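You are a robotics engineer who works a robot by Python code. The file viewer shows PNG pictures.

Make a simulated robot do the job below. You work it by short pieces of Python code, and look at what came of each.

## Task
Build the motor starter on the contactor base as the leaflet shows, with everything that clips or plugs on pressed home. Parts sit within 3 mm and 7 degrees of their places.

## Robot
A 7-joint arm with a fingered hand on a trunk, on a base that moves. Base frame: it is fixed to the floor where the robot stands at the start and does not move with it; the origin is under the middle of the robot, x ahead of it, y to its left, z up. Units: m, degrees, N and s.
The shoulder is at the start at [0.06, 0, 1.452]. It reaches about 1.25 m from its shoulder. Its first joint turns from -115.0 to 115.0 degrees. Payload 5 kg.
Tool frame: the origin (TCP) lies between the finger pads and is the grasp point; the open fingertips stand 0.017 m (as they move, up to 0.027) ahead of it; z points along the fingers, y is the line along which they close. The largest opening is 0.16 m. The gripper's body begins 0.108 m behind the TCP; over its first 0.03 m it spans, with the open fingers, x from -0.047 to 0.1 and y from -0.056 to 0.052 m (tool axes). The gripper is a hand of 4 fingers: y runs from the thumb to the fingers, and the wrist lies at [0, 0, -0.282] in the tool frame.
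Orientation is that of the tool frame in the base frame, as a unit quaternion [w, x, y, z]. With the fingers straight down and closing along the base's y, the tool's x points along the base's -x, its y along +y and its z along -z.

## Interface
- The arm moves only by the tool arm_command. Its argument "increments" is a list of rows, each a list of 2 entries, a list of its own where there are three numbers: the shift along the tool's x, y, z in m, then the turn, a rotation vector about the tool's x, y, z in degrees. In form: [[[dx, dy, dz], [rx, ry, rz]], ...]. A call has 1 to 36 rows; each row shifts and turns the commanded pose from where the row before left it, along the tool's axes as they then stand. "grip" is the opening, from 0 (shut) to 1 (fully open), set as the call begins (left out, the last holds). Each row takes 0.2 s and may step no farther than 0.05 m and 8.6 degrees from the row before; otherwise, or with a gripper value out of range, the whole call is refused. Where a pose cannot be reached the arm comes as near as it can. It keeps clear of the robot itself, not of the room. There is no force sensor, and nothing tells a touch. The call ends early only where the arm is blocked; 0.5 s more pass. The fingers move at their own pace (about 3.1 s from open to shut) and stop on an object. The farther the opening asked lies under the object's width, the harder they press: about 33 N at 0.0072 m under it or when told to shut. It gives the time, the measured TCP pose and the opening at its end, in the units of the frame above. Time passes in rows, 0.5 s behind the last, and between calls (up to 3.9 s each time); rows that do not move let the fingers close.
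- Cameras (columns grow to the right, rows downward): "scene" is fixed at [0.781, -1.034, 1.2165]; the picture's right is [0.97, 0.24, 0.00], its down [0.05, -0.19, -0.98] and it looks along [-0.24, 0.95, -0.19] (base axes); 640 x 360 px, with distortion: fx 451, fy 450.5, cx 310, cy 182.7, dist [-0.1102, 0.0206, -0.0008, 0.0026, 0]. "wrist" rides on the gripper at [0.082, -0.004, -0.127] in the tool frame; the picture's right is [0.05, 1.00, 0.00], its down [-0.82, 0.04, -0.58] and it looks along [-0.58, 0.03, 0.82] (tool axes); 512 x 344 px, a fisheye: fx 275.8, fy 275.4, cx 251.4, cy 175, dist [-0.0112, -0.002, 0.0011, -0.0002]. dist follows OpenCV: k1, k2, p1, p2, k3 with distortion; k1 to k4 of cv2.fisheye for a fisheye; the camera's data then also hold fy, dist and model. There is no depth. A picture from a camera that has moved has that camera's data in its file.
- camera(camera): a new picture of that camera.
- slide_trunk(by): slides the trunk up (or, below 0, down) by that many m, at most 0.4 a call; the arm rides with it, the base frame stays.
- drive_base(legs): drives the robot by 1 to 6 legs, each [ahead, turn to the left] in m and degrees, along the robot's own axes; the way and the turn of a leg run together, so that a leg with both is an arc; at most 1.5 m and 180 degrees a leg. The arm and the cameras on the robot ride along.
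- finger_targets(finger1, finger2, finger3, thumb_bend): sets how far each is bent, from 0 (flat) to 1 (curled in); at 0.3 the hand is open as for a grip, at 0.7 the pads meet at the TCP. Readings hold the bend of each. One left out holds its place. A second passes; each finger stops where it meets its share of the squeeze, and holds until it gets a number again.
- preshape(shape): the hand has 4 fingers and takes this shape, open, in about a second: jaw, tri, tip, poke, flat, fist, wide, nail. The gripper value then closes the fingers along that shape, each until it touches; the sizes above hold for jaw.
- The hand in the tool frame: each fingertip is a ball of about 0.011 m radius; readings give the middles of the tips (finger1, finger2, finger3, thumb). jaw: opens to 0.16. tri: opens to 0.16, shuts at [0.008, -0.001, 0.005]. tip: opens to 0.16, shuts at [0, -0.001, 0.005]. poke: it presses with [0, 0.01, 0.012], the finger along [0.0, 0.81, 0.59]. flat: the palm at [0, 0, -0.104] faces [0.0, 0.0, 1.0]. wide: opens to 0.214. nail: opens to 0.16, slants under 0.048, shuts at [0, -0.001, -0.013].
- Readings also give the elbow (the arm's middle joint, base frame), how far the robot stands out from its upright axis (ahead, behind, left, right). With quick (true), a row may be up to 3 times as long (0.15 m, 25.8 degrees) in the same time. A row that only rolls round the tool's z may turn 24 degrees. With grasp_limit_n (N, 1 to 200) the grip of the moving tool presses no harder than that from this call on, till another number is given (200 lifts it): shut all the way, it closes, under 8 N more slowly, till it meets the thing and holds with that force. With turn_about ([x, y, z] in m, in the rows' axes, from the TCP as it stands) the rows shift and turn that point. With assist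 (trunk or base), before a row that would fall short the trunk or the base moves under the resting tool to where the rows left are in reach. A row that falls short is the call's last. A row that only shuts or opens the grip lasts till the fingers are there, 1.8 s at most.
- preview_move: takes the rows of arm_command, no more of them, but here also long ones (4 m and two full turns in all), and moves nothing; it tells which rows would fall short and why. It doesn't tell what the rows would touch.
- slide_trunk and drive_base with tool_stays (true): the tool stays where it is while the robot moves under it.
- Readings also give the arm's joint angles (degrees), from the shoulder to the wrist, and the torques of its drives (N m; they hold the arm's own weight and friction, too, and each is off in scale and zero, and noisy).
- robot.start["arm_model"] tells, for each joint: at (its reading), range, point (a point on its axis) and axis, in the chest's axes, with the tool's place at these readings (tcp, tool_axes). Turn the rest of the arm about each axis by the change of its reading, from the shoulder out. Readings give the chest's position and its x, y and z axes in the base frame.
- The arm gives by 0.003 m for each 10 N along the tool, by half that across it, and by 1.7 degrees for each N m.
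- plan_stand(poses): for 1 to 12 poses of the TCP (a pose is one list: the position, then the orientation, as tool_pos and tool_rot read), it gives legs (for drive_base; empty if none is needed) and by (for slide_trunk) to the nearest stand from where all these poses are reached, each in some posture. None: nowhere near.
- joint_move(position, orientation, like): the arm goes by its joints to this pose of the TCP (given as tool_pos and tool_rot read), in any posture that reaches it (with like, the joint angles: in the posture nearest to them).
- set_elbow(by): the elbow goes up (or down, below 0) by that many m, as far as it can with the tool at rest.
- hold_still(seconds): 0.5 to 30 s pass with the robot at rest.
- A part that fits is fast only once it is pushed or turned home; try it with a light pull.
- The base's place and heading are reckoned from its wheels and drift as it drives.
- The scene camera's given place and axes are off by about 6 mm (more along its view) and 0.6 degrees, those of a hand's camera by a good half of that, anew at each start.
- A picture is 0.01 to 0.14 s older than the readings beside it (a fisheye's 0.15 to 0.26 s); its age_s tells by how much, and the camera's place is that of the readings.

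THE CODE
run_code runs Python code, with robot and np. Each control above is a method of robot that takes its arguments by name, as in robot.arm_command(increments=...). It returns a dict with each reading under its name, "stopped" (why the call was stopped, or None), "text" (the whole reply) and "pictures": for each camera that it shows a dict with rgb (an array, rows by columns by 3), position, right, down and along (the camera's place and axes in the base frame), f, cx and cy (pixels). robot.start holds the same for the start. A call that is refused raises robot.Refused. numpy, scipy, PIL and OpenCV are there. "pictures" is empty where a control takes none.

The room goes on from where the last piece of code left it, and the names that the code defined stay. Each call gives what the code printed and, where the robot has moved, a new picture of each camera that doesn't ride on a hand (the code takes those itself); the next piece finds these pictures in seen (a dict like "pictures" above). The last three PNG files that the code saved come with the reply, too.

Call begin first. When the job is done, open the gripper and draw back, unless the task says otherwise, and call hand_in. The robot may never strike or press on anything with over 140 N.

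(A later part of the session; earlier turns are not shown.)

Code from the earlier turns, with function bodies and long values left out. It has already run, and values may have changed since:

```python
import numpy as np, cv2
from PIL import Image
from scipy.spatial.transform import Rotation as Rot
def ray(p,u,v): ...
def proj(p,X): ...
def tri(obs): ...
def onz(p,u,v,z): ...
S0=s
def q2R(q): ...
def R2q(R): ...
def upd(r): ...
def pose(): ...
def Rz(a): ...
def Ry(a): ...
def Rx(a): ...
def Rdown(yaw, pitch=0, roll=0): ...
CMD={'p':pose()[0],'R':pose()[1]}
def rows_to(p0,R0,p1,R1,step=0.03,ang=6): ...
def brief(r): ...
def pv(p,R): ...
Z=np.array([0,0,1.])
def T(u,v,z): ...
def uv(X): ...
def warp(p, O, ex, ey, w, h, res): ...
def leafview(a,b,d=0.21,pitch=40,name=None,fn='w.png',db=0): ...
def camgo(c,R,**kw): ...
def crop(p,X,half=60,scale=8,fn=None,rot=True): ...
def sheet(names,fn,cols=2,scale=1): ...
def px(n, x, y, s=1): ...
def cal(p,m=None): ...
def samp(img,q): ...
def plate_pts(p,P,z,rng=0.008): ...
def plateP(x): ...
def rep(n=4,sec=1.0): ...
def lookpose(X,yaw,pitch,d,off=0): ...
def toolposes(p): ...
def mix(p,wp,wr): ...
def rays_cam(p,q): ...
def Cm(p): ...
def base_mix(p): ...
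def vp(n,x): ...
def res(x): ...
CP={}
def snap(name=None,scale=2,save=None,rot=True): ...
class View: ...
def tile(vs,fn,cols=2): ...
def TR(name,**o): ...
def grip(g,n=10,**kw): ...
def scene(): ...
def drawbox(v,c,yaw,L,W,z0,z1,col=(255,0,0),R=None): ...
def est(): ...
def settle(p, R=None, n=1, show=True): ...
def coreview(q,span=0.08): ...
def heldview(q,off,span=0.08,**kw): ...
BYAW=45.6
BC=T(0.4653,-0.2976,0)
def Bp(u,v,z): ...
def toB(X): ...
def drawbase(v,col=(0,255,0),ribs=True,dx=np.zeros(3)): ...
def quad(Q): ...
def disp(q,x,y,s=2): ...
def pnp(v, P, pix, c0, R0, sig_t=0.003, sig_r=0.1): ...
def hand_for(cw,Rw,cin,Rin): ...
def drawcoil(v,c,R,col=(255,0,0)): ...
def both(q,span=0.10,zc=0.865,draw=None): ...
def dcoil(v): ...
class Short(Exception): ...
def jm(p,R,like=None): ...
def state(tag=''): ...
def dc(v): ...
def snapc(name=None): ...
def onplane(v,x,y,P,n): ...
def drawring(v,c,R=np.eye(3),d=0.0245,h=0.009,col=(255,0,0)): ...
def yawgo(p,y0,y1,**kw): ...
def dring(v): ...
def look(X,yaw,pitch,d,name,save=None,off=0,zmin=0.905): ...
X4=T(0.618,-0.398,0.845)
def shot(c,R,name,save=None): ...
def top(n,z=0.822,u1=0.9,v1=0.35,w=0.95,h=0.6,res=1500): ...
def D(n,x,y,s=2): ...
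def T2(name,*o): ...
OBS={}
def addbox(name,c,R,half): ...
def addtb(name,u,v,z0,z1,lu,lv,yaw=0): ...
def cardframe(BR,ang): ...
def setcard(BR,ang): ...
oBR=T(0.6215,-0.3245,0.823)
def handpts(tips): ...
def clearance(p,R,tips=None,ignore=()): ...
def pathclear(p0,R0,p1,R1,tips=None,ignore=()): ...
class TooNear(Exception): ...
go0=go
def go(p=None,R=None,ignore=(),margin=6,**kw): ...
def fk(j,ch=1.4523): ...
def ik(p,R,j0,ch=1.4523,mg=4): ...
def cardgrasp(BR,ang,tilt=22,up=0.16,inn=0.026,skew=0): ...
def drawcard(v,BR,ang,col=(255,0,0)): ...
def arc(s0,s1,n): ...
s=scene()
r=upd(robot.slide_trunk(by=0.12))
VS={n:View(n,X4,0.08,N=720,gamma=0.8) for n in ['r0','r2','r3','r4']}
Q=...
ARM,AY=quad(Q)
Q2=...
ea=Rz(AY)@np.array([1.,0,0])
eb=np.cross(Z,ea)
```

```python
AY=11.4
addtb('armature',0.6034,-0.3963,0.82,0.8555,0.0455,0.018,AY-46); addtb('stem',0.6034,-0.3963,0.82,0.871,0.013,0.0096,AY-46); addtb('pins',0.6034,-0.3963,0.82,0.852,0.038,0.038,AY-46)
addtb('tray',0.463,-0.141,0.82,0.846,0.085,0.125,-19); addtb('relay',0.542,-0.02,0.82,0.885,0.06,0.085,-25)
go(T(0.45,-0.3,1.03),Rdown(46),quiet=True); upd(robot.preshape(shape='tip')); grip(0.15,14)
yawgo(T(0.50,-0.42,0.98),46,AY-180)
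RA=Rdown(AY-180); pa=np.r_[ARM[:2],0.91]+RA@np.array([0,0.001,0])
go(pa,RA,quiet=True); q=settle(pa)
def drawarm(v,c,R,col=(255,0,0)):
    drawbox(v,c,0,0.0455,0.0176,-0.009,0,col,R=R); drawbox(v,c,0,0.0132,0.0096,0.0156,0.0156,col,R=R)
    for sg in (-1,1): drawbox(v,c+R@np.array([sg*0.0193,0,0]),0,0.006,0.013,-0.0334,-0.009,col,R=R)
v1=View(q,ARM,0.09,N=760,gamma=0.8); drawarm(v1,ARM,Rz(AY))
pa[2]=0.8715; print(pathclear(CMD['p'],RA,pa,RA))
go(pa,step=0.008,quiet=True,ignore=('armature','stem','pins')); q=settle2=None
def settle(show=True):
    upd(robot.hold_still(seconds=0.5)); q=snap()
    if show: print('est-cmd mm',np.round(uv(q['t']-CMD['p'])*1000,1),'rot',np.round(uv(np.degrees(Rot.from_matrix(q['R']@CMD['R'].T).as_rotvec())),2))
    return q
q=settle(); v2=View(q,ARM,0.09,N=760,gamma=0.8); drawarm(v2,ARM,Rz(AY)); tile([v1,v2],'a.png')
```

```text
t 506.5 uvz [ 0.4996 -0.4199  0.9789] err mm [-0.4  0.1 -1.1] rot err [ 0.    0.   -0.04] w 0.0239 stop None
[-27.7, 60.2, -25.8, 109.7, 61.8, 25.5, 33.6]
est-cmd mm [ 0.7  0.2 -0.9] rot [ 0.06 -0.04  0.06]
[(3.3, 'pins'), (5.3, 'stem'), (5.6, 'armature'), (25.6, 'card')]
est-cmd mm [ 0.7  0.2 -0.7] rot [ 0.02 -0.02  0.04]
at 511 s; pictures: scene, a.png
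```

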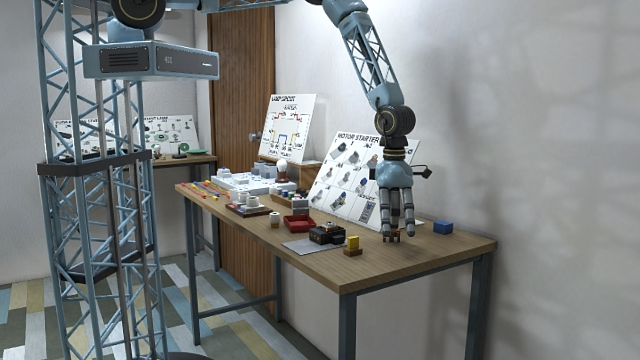

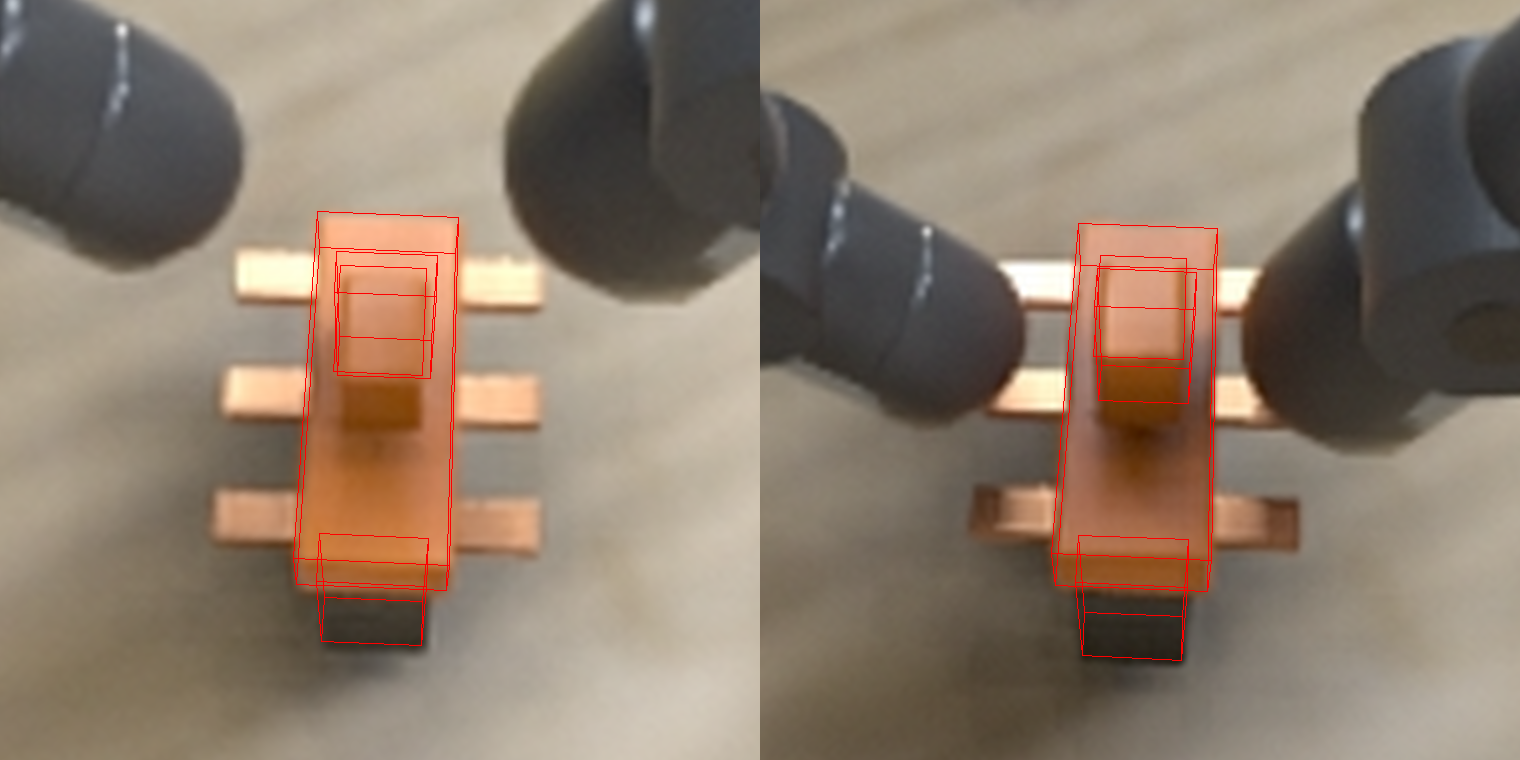

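```python
r=grip(0,14,grasp_limit_n=15); upd(robot.hold_still(seconds=2)); state(); q=snap('a1')
ain=q['R'].T@(ARM-q['t']); Rain=q['R'].T@Rz(AY); print(ain)
for k in ('armature','stem','pins'): OBS.pop(k)
v1=View(q,q['t']+q['R']@ain,0.075,N=760,gamma=0.8); drawarm(v1,ARM,Rz(AY))
go(CMD['p']+0.006*Z,step=0.002,quiet=True); upd(robot.hold_still(seconds=1.5)); q=snap('a2'); state()
v2=View(q,q['t']+q['R']@ain,0.075,N=760,gamma=0.8); drawarm(v2,q['t']+q['R']@ain,q['R']@Rain); tile([v1,v2],'a.png')
```

```text
cmd z 871.5 w 0.0064 [0.0, 0.0114, 0.0062] [0.0001, -0.0156, 0.0037] [1.33, -47.67, -8.21, -4.41, -0.38, -0.13, -0.2]
[-0.0004 -0.0005  0.0151]
 cmd z 877.5 w 0.0064 [0.0, 0.0114, 0.0062] [0.0001, -0.0156, 0.0037] [2.34, -47.43, -6.71, -5.2, -0.39, 0.09, -0.22]
at 519 s; pictures: scene, a.png
```

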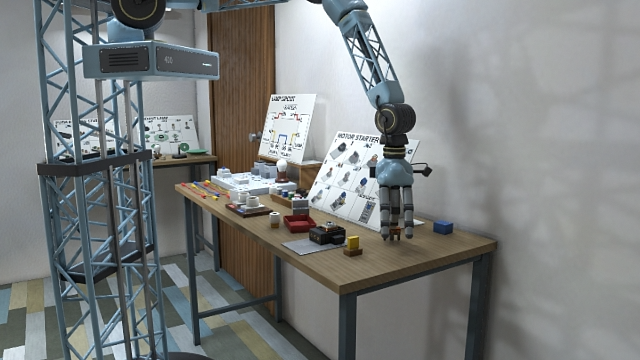

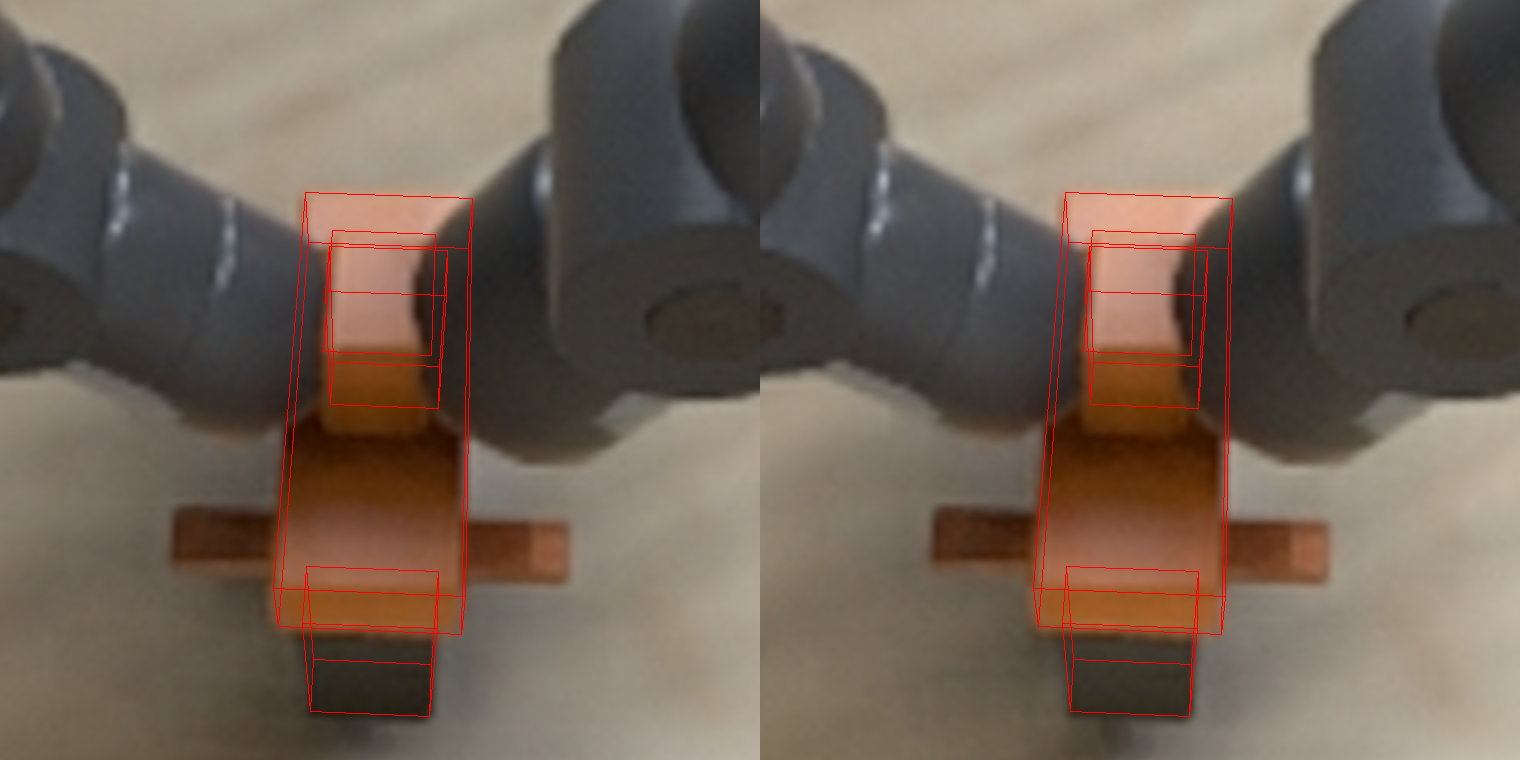

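```python
ain=np.array([-0.0004,-0.0003,0.0151]); Rain=RA.T@Rz(AY)
go(CMD['p']+0.07*Z,step=0.01,quiet=True)
RWA=Rz(BYAW-90)   # armature x axis along -v
p_,R_=hand_for(Bp(0,0.0004,0.935),RWA,ain,Rain); print(uv(R_[:,1])); r=go(p_,R_,step=0.015,ang=4); print(r['joint angles'])
p_,R_=hand_for(Bp(0,0.0004,0.9125),RWA,ain,Rain); go(p_,R_,step=0.005,quiet=True); q=settle(); state(); print(toB(q['t']+q['R']@ain))
def darm(v):
    drawarm(v,v.p['t']+v.p['R']@ain,v.p['R']@Rain); drawbox(v,Bp(0,0.0004,0.866),BYAW,0.038,0.031,0,0,(0,0,255)); drawbox(v,BC[:2],BYAW+90,0.0446,0.013,0.8545,0.8545,(0,255,255))
both(q,span=0.09,zc=0.885,draw=darm)
```

```text
[-1.     0.007  0.   ]
t 524.3 uvz [ 0.4663 -0.2975  0.9491] err mm [ 1.3  0.1 -1. ] rot err [-0.04  0.11  0.09] w 0.0064 stop None
[-35.6, 60.3, -22.4, 122.0, 90.7, 19.3, 67.6]
est-cmd mm [ 0.5  0.1 -0.2] rot [-0.03  0.07  0.18]
 cmd z 927.6 w 0.0064 [0.0, 0.0114, 0.0062] [0.0001, -0.0156, 0.0037] [0.76, -40.8, -5.32, -1.2, -0.15, -0.03, -0.28]
[0.0005 0.0005 0.9123]
at 526 s; pictures: scene, a.png
```

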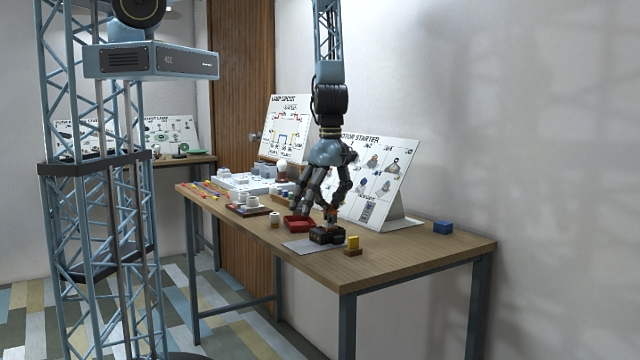

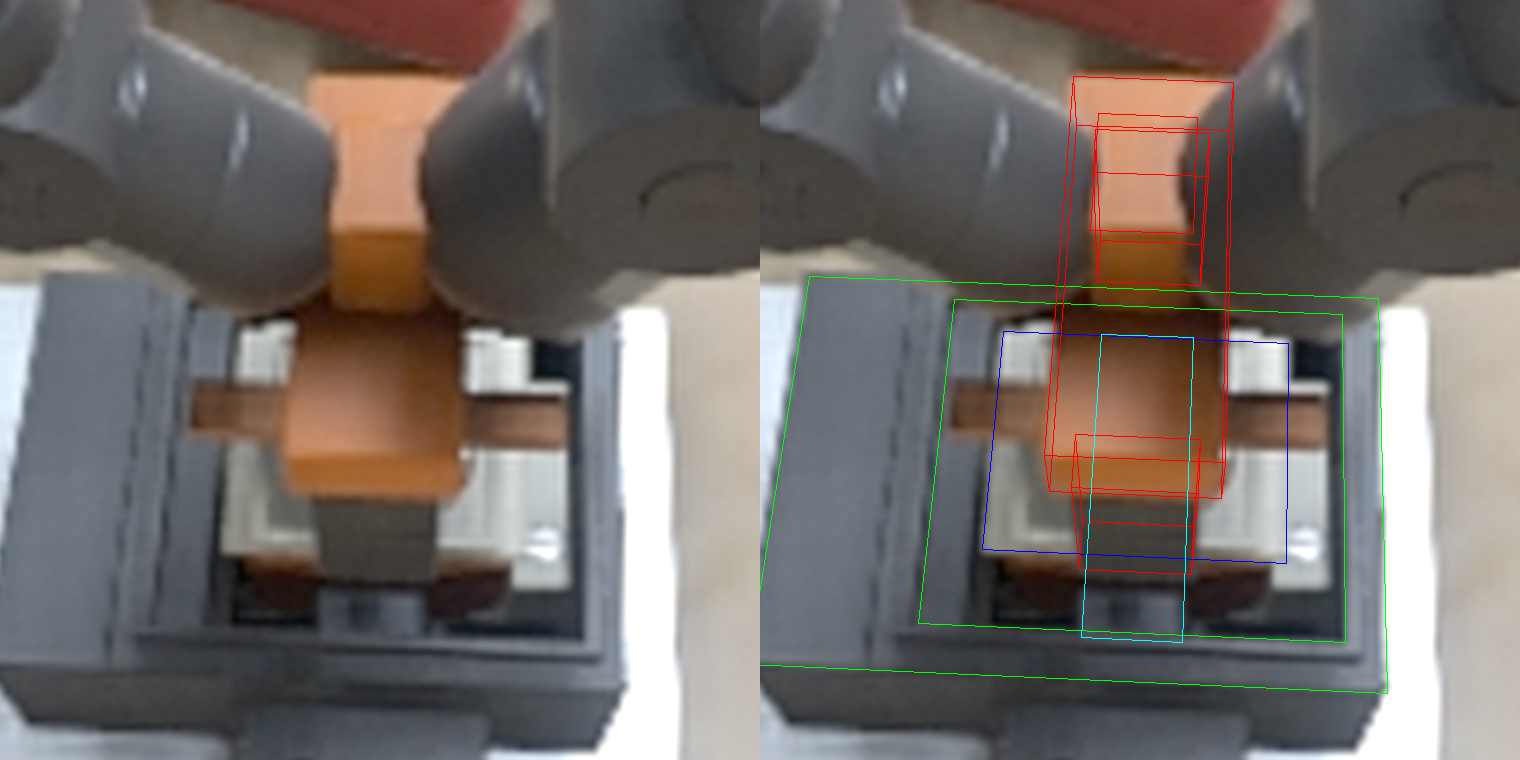

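```python
OBS.pop('stack'); vs=[]
for zz in (0.9035,0.898):
    p_,R_=hand_for(Bp(-0.0007,0.0005,zz),RWA,ain,Rain); go(p_,R_,step=0.0015,quiet=True); q=settle(); state(); print(toB(q['t']+q['R']@ain))
    vs.append(both(q,span=0.09,zc=0.885,draw=darm))
tile(vs,'a.png')
```

```text
est-cmd mm [-0.1 -0.5 -0.5] rot [-0.03  0.09  0.19]
 cmd z 918.6 w 0.006 [0.0006, 0.013, 0.0061] [-0.0007, -0.0143, 0.0026] [1.57, -40.67, -6.88, 0.12, -0.4, -0.05, -0.1]
[-0.0008 -0.      0.903 ]
est-cmd mm [ 0.8 -0.1 -0. ] rot [-0.02  0.03  0.17]
 cmd z 913.1 w 0.006 [0.0006, 0.013, 0.0061] [-0.0007, -0.0143, 0.0026] [1.46, -41.8, -4.61, -0.36, -0.41, -0.01, -0.09]
[0.0001 0.0004 0.898 ]
at 530 s; pictures: scene, a.png
```

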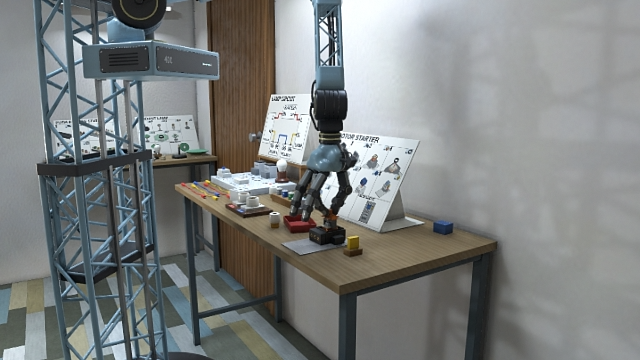

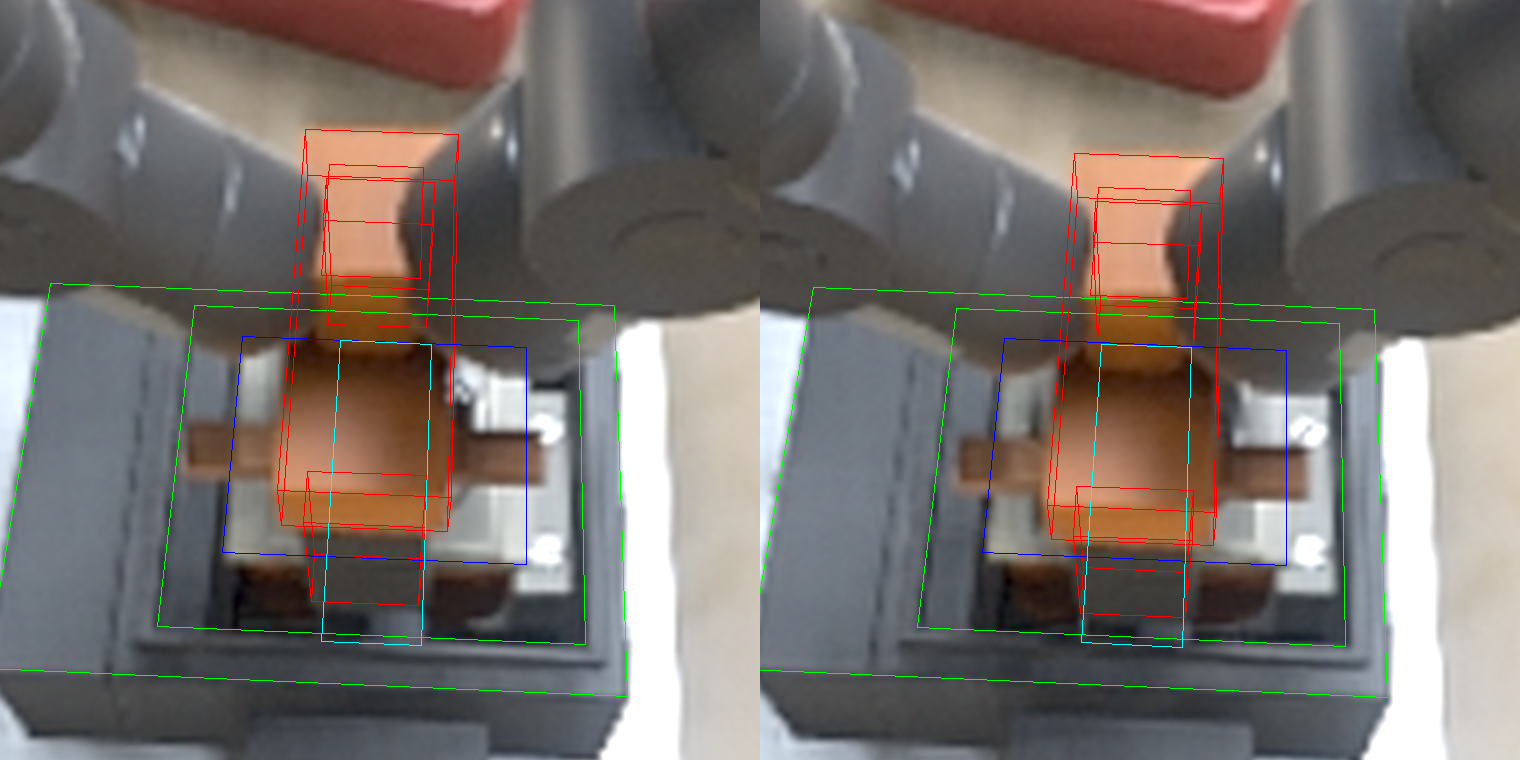

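```python
vs=[]
for zz in (0.8945,0.892):
    p_,R_=hand_for(Bp(-0.0003,0.0005,zz),RWA,ain,Rain); go(p_,R_,step=0.0012,quiet=True); q=settle(); state(); print(toB(q['t']+q['R']@ain))
    vs.append(both(q,span=0.09,zc=0.885,draw=darm))
tile(vs,'a.png')
```

```text
est-cmd mm [-0.  -0.5 -0.7] rot [-0.05  0.06  0.18]
 cmd z 909.6 w 0.0063 [0.0006, 0.013, 0.0061] [-0.0007, -0.0143, 0.0026] [1.12, -39.53, -3.0, 0.88, -0.13, 0.17, -0.22]
[-0.0003  0.      0.8938]
est-cmd mm [ 0.2 -0.3  1.2] rot [-0.03  0.06 -0.2 ]
 cmd z 907.1 w 0.0068 [-0.0007, 0.0119, 0.0057] [-0.0007, -0.0143, 0.0026] [2.2, -37.08, -4.33, -0.75, -0.38, 0.18, -0.18]
[-0.0001  0.0002  0.8931]
at 533 s; pictures: scene, a.png
```

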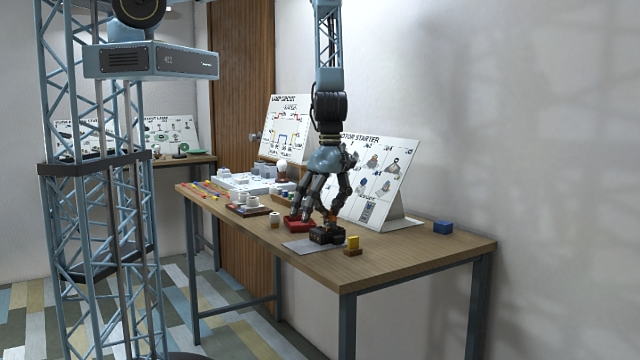

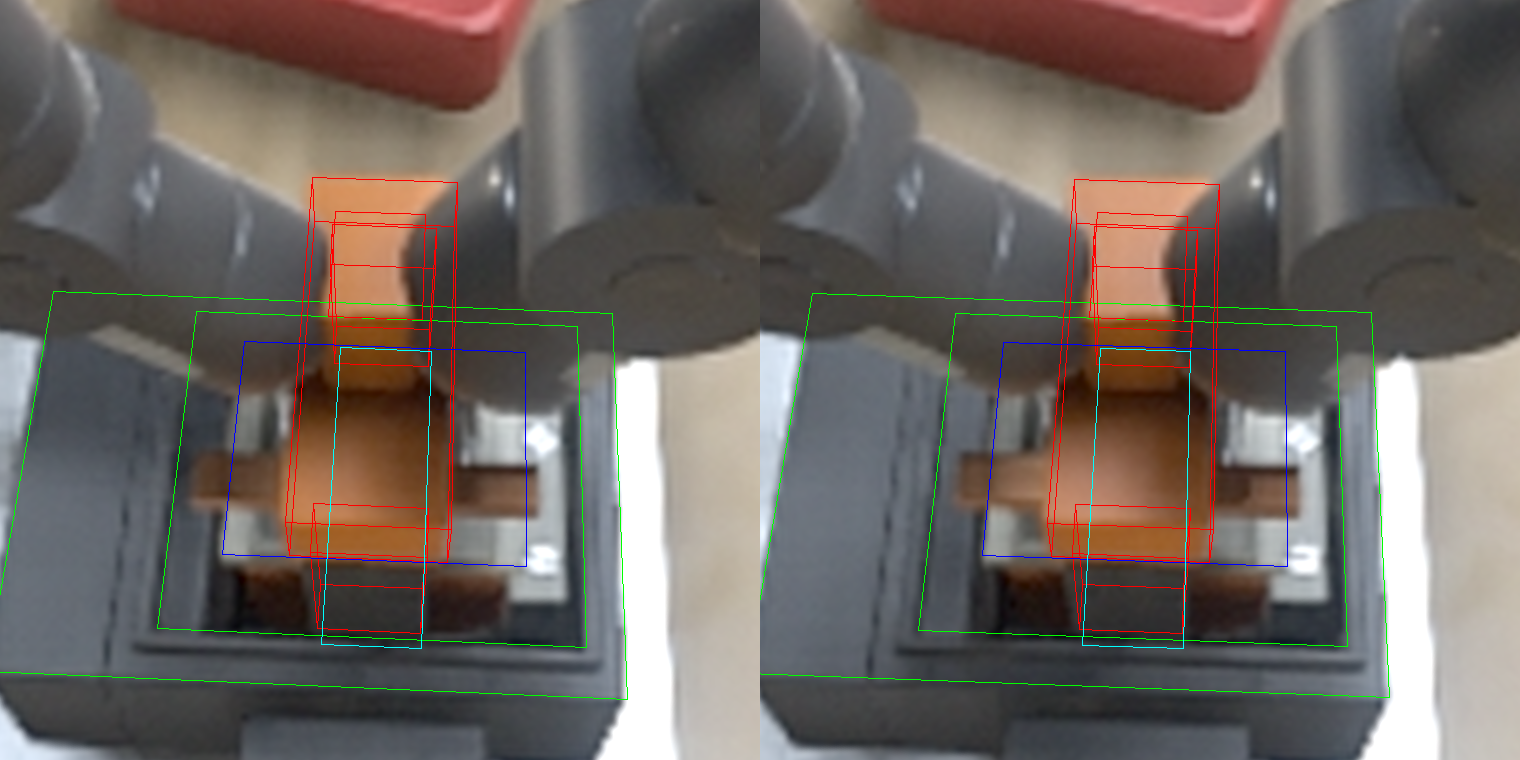

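```python
go(CMD['p']+0.0012*Z,quiet=True); grip(0.14,8); state()
go(CMD['p']+0.05*Z,step=0.006,quiet=True); grip(0.7,8)
addtb('stack',0.465,-0.2975,0.82,0.909,0.04,0.046)
for nm,yaw,pit in [('s5a',-224,0),('s5b',-134,5),('s5c',-44,0),('s5d',46,20)]:
    q=look(Bp(0,0,0.885),yaw,pit,0.21,nm,off=6,zmin=0.94)
VS={n:View(n,Bp(0,0,0.88),0.09,N=720,gamma=0.8) for n in ['s5a','s5b','s5c','s5d']}
tile(list(VS.values()),'a.png',2)
```

```text
cmd z 908.3 w 0.0227 [-0.0009, 0.021, 0.0063] [0.0, -0.0244, 0.0045] [3.01, -40.03, -5.15, 0.91, -0.39, -0.03, -0.15]
s5a [ 0.4613 -0.3184  0.9411] [-33.9, 61.9, -23.1, 120.3, 90.3, 20.2, 66.3]
s5b [ 0.4943 -0.3016  0.9441] [-36.0, 61.8, -21.0, 114.8, 60.0, 19.2, 9.9]
s5c [ 0.4693 -0.2768  0.9411] [-17.3, 57.8, 0.0, 122.3, 20.0, 0.0, -48.6]
s5d [ 0.4023 -0.2936  0.9515] [-10.8, 60.2, -7.7, 136.7, -32.1, -37.4, -98.9]
at 553 s; pictures: scene, a.png
```

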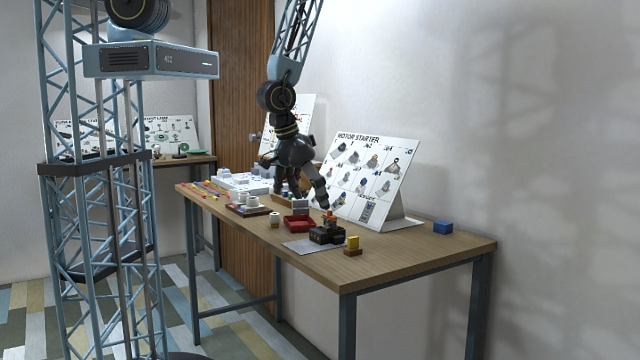

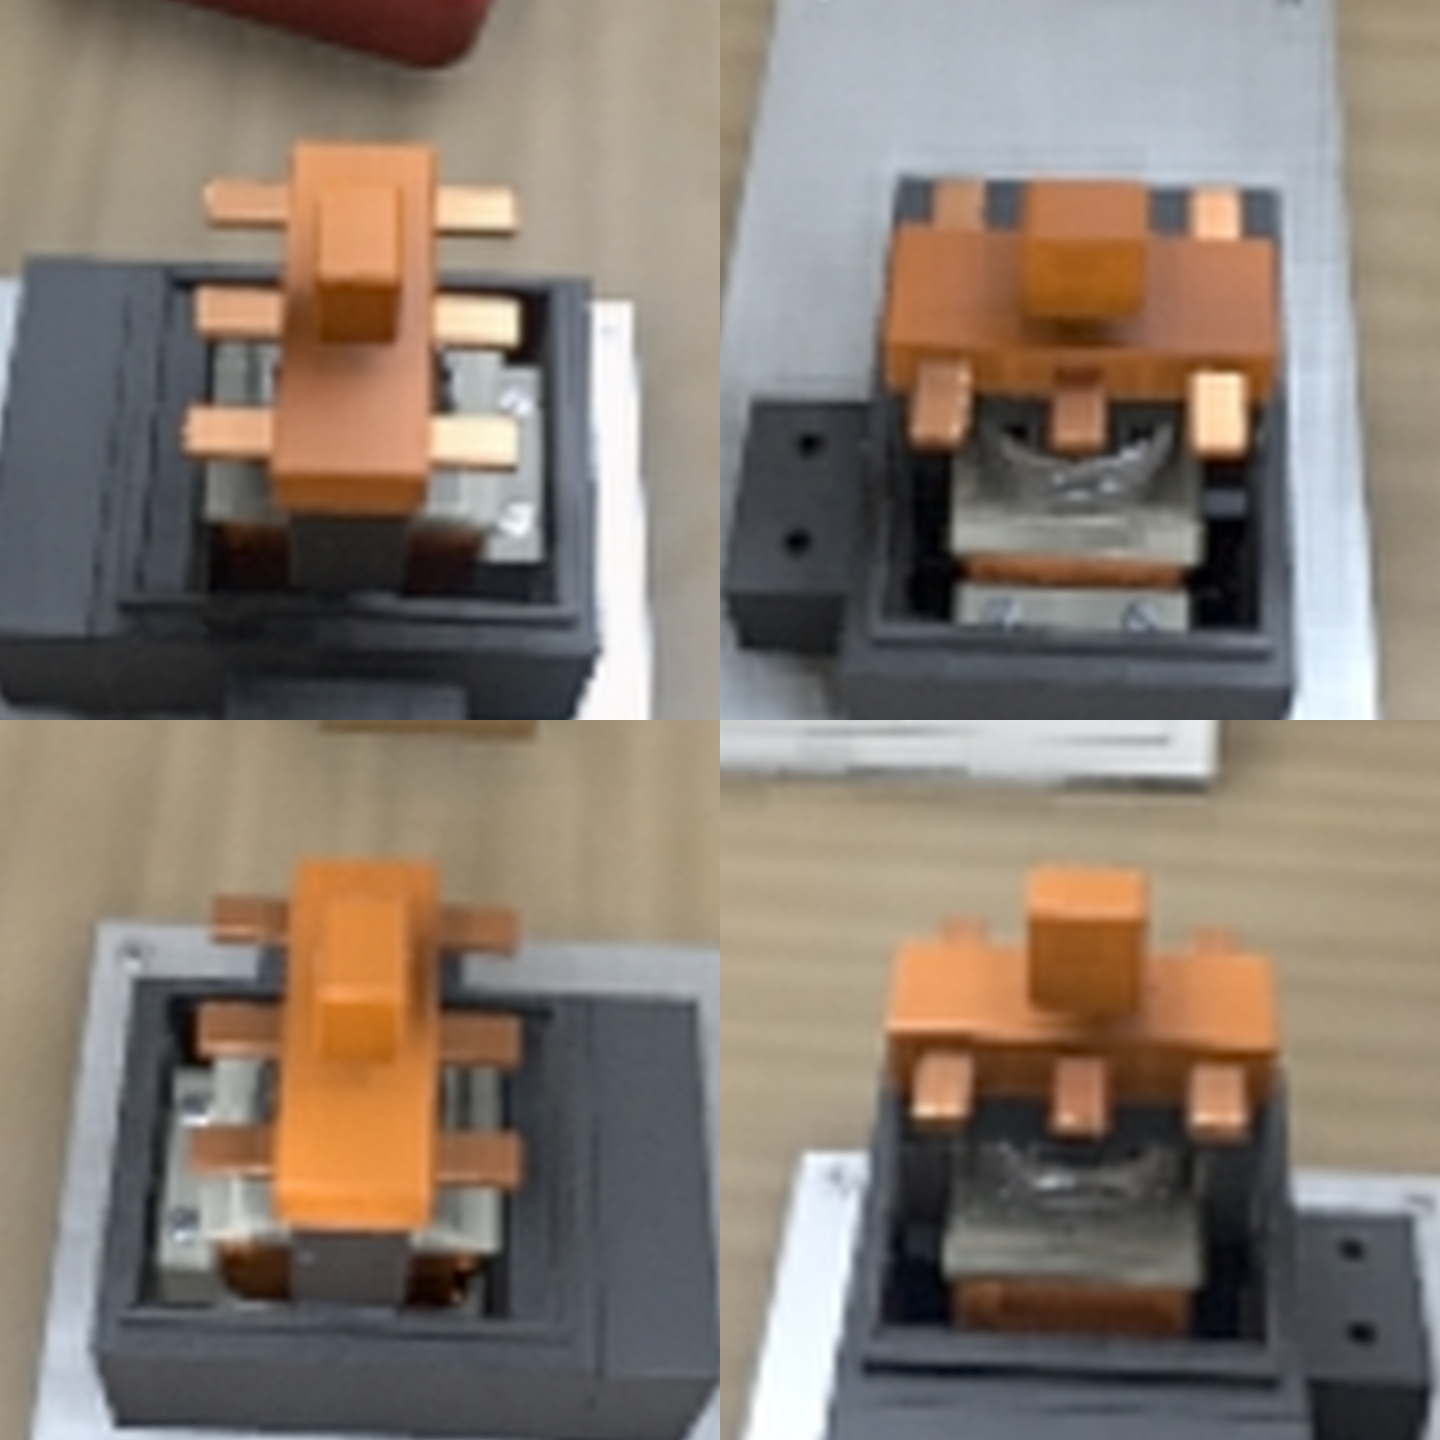

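```python
Q=[TR('BL',s5a=(439,148),s5b=(1280,356),s5c=(273,1190),s5d=(905,943)),TR('BR',s5a=(428,478),s5b=(886,345),s5c=(298,860),s5d=(1273,955)),
TR('FR',s5a=(272,474),s5b=(897,227),s5c=(437,863),s5d=(1279,1048)),TR('FL',s5a=(296,142),s5b=(1278,238),s5c=(433,1190),s5d=(889,1032))]
quad(Q)
Q2=[TR('sBL',s5a=(402,188),s5b=(1146,243),s5c=(318,985),s5d=(1033,868)),TR('sBR',s5a=(400,281),s5b=(1026,238),s5c=(326,897),s5d=(1146,870)),
TR('sFR',s5a=(318,279),s5b=(1030,180),s5c=(404,899),s5d=(1146,917)),TR('sFL',s5a=(322,186),s5b=(1147,184),s5c=(402,988),s5d=(1028,912))]
STEM,_=quad(Q2)
TR('hole back',s5b=(797,541),s5d=(1351,1249)); TR('hole front',s5b=(809,443),s5d=(1361,1333))
X5=T(0.445,0.285,0.845)
go(T(0.42,-0.28,1.0),Rdown(46),quiet=True); upd(robot.preshape(shape='wide'))
go(T(0.42,0.2,1.0),Rdown(46),quiet=True)
for i,(yaw,pit,d,off_) in enumerate([(136,10,0.25,0),(46,15,0.25,0),(46,-15,0.22,8),(-44,10,0.25,0)]):
    look(X5,yaw,pit,d,'v%d'%i,off=off_,zmin=0.935)
VS={n:View(n,X5,0.11,N=720,gamma=1.2) for n in ['v0','v1','v2','v3']}
tile(list(VS.values()),'a.png',2); sheet(list(VS),'b.png',2)
```

```text
BL [ 474.2 -275.   894.3] [0.1 0.7 0.6 0.6]
BR [ 473.7 -320.5  894.3] [0.4 0.4 0.3 0.3]
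FR [ 456.2 -320.6  894.1] [0.3 0.3 0.5 0.2]
FL [ 456.5 -275.   894.5] [0.1 0.8 0.8 0.5]
c [ 465.1531 -297.7811  894.3022] yaw 46.1 45.5 L 17.537005008904384 W 45.585398621556486
sBL [ 469.7 -291.6  909.4] [0.5 0.7 1.2 0.6]
sBR [ 469.5 -304.3  909.4] [0.2 0.2 0.4 0.2]
sFR [ 460.8 -304.3  909.1] [0.4 0.3 0.6 0.3]
sFL [ 460.8 -291.5  909.3] [0.6 0.8 1.2 0.6]
c [ 465.1943 -297.9226  909.3281] yaw 45.8 45.6 L 8.840042322489198 W 12.752347552827668
hole back [ 472.7 -336.2  844.1] [0.1 0.1]
hole front [ 456.9 -336.2  844.4] [0.1 0.1]
v0 [0.441  0.1788 0.941 ] [-71.8, 58.2, -2.5, 128.5, -46.4, -15.6, -109.6]
v1 [0.317  0.289  0.9428] [-99.2, 59.5, 5.2, 133.8, 39.0, -27.4, -71.4]
v2 [0.4385 0.289  0.9434] [-83.8, 60.6, -3.1, 109.8, 28.6, 24.5, -81.6]
v3 [0.449  0.3912 0.941 ] [-89.6, 62.5, 7.7, 101.5, -31.0, 27.1, 76.7]
at 574 s; pictures: scene, a.png, b.png
```

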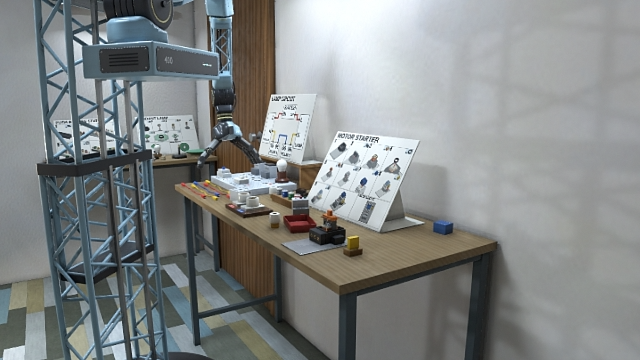

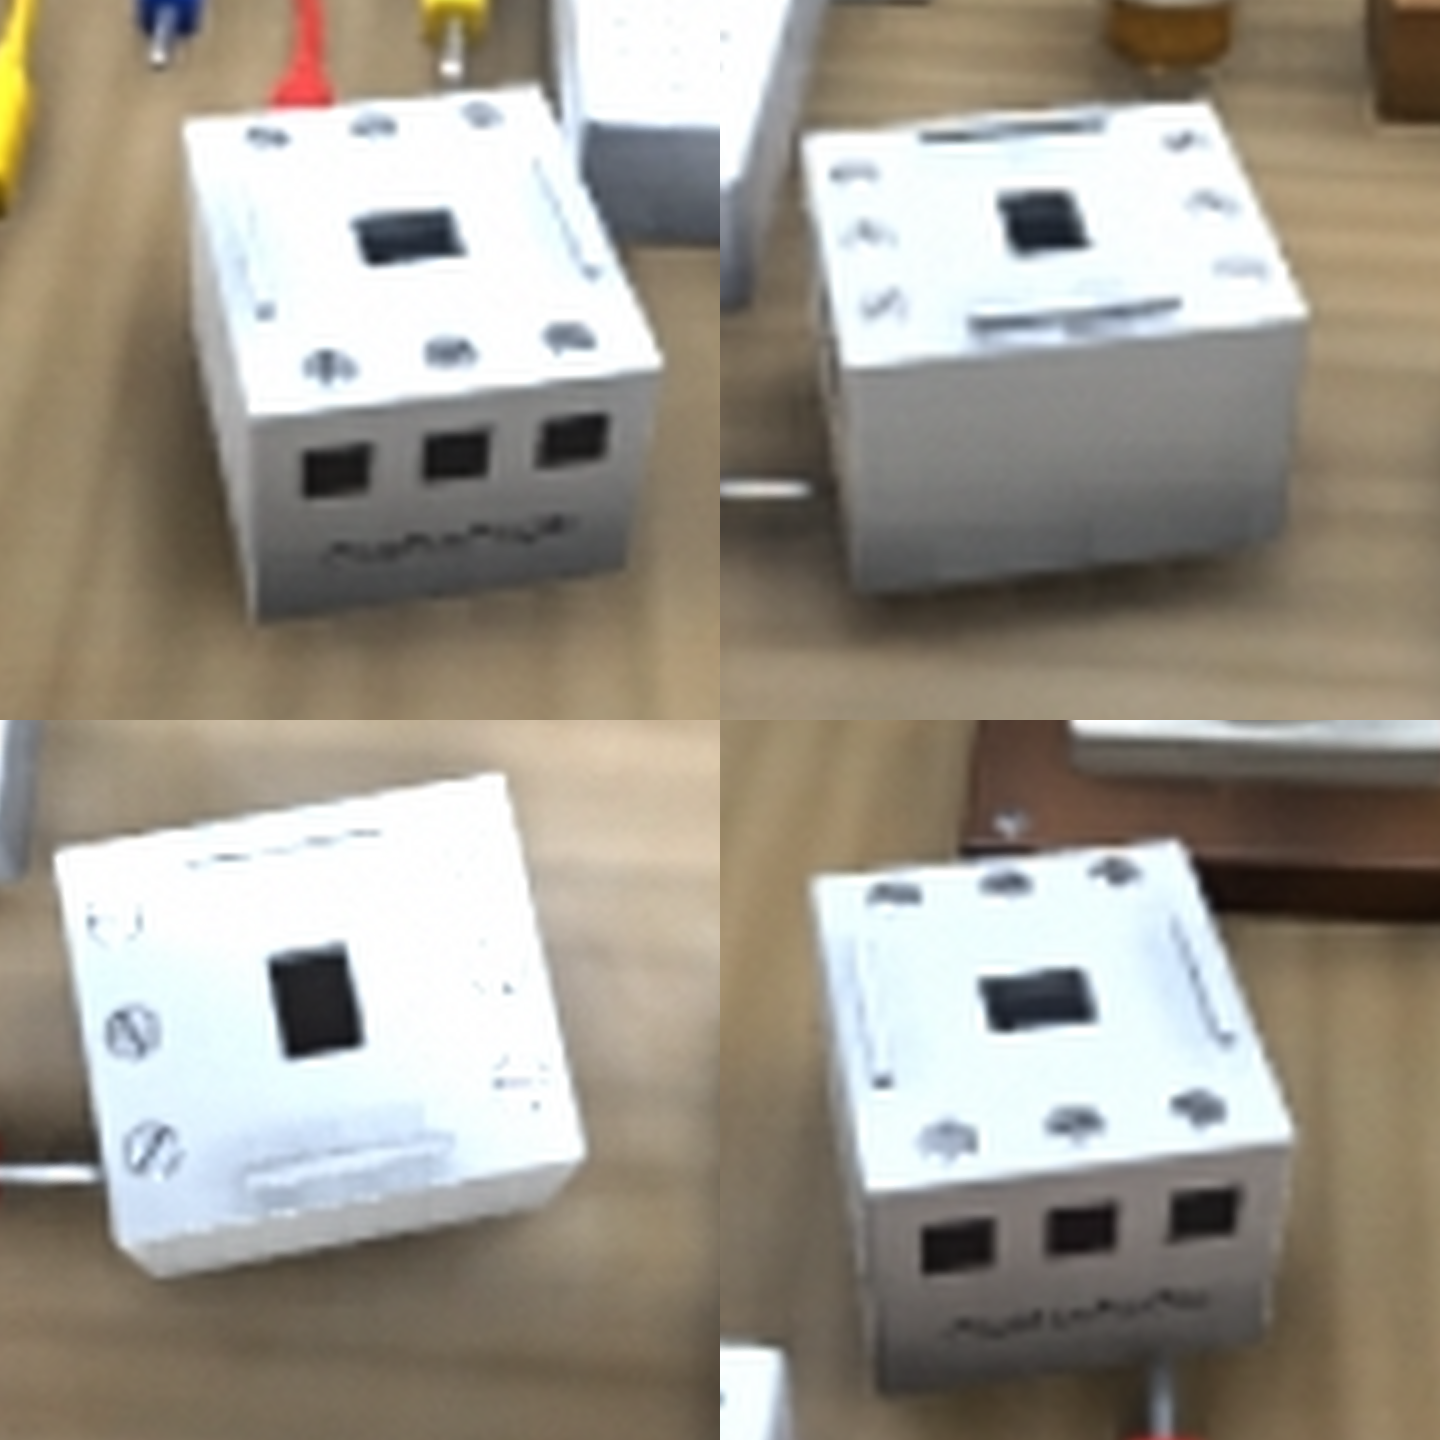

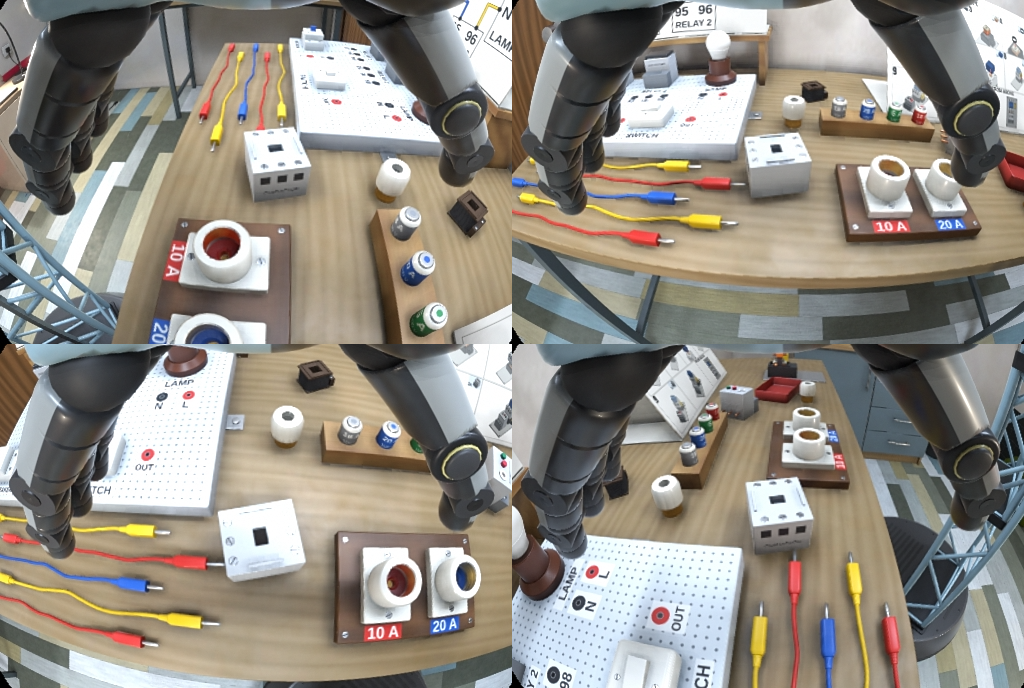

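```python
P1=TR('P1',v0=(183,122),v1=(846,368),v2=(120,1243),v3=(1296,1136)); P2=TR('P2',v0=(541,85),v1=(802,137),v2=(53,856),v3=(864,1191))
P3=TR('P3',v0=(664,365),v1=(1210,102),v2=(502,772),v3=(810,880)); P4=TR('P4',v0=(246,416),v1=(1309,314),v2=(586,1155),v3=(1181,839))
COV,COY=quad([P1,P2,P3,P4])
quad([TR('h1',v0=(351,213),v1=(1010,256),v2=(284,1060),v3=(1100,1021)),TR('h2',v0=(452,207),v1=(996,192),v2=(266,953),v3=(988,1032)),TR('h3',v0=(468,254),v1=(1073,188),v2=(346,941),v3=(977,976)),TR('h4',v0=(365,267),v1=(1090,247),v2=(364,1046),v3=(1084,966))])
TR('b4',v0=(254,622),v1=(1284,540)); TR('b1',v1=(856,594),v3=(1266,1341),v2=(160,1277))
ea=Rz(COY)@np.array([1.,0,0]); eb=np.cross(Z,ea)
i1=warp(CP['v0'],P4,(P3-P4)/np.linalg.norm(P3-P4),-Z,0.057,0.045,13000); i2=warp(CP['v3'],P2,(P1-P2)/np.linalg.norm(P1-P2),-Z,0.057,0.045,13000)
Image.fromarray(np.clip(np.hstack([i1,i2])*1.5,0,255).astype(np.uint8)).save('a.png')
```

```text
P1 [416.1 316.5 865.9] [0.6 0.3 0.5 0.6]
P2 [472.3 329.5 865.9] [0.7 0.2 1.  0.9]
P3 [487.1 265.3 865.7] [0.4 0.1 0.5 0.5]
P4 [430.5 252.8 866.4] [0.9 0.4 0.7 0.6]
c [451.5171 291.0201 865.9634] yaw 148.9 148.8 L 65.60190903363468 W 57.885760676923944
h1 [442.7 295.4 866.1] [0.5 0.4 0.4 0.6]
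h2 [458.3 298.3 866. ] [0.9 0.4 0.7 0.5]
h3 [460.4 286.9 866.2] [0.6 0.1 0.8 0.7]
h4 [445.2 283.9 866.1] [0.9 0.3 0.8 0.7]
c [451.6469 291.1292 866.0936] yaw 147.3 147.1 L 11.676727249173668 W 15.635489730600932
b4 [430.7 252.3 821.9] [0.3 0.3]
b1 [415.9 316.6 822.6] [0.5 0.2 0.4]
at 574 s; pictures: a.png
```

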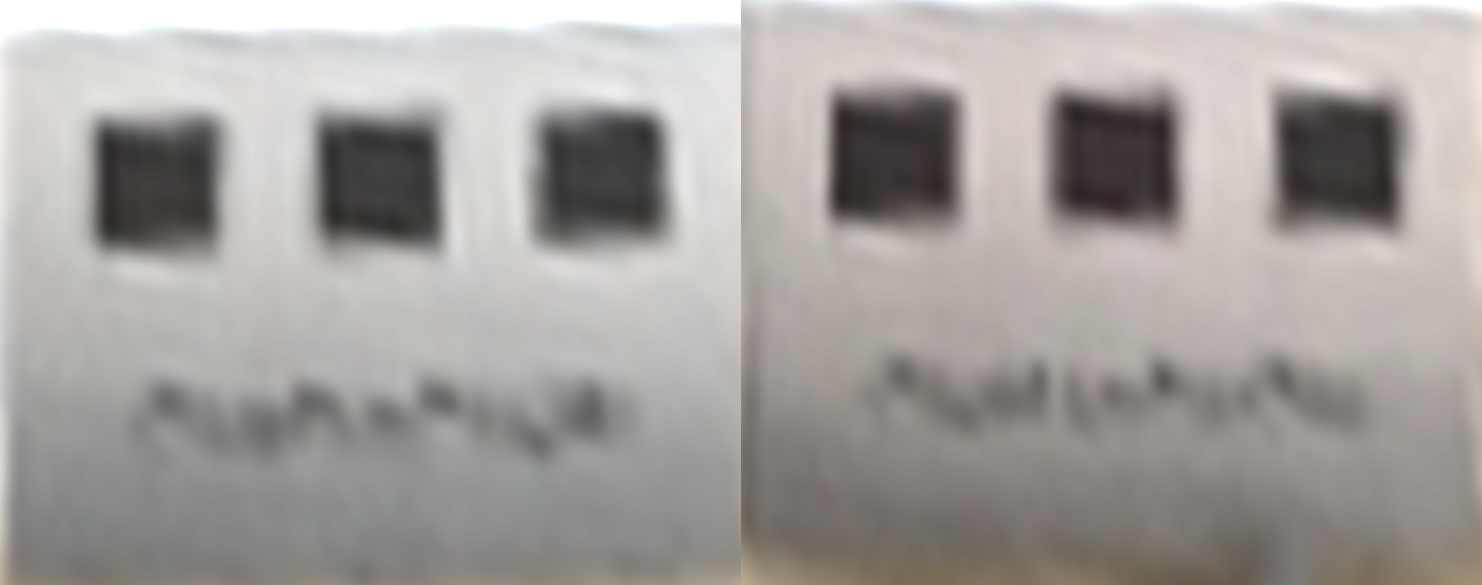

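```python
Xc=T2('lamp board corner',D('v2',212,169,1),D('v3',742-512,547-344,1),D('v1',742-512,148,1))
print('red pin tip',uv(onz(*D('v2',224,221,1),0.826)),'yellow pin',uv(onz(*D('v2',219,280,1),0.826)))
u0,v0,_=uv(Xc); addtb('lampboard',u0+0.15-0.004,v0+0.18-0.004,0.82,Xc[2]+0.003,0.3,0.36); addtb('lampparts',0.68,0.54,0.82,0.93,0.3,0.34)
addtb('cover',0.4515,0.291,0.82,0.866,0.065,0.057,COY-46)
go(T(0.43,0.29,0.98),Rdown(-44),quiet=True); upd(robot.preshape(shape='jaw')); grip(0.46,10)
yawgo(T(0.45,0.29,0.96),-44,COY)
RV=Rdown(COY); pv_=np.r_[COV[:2],0.90]+RV@np.array([0,0.0005,0]); go(pv_,RV,quiet=True); q=settle()
def drawcov(v,c,R,col=(255,0,0)):
    drawbox(v,c,0,0.065,0.0572,-0.044,0,col,R=R); drawbox(v,c,0,0.012,0.016,0,0,col,R=R)
v1=View(q,COV,0.14,N=760); drawcov(v1,COV,Rz(COY))
pv_[2]=0.859; print(pathclear(CMD['p'],RV,pv_,RV)); go(pv_,step=0.008,quiet=True,ignore=('cover',)); q=settle()
v2=View(q,COV,0.14,N=760); drawcov(v2,COV,Rz(COY)); tile([v1,v2],'a.png')
```

```text
lamp board corner [481.  337.  843.7] [3.8 2.3 2.6]
red pin tip [0.4314 0.3267 0.826 ] yellow pin [0.3734 0.3278 0.826 ]
t 586.6 uvz [0.451  0.2897 0.9613] err mm [ 1.  -0.3  1.3] rot err [-0.2  -0.11  0.08] w 0.0737 stop None
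[-59.1, 62.0, 29.7, 118.2, -83.3, 26.4, -82.3]
est-cmd mm [ 1.5 -0.8  0.3] rot [ 0.08 -0.1  -0.04]
[(7.9, 'cover'), (19.2, 'table'), (19.8, 'lampboard'), (24.2, 'fuseboard')]
est-cmd mm [ 0.9 -0.3  0.4] rot [ 0.04 -0.11 -0.06]
at 590 s; pictures: scene, a.png
```

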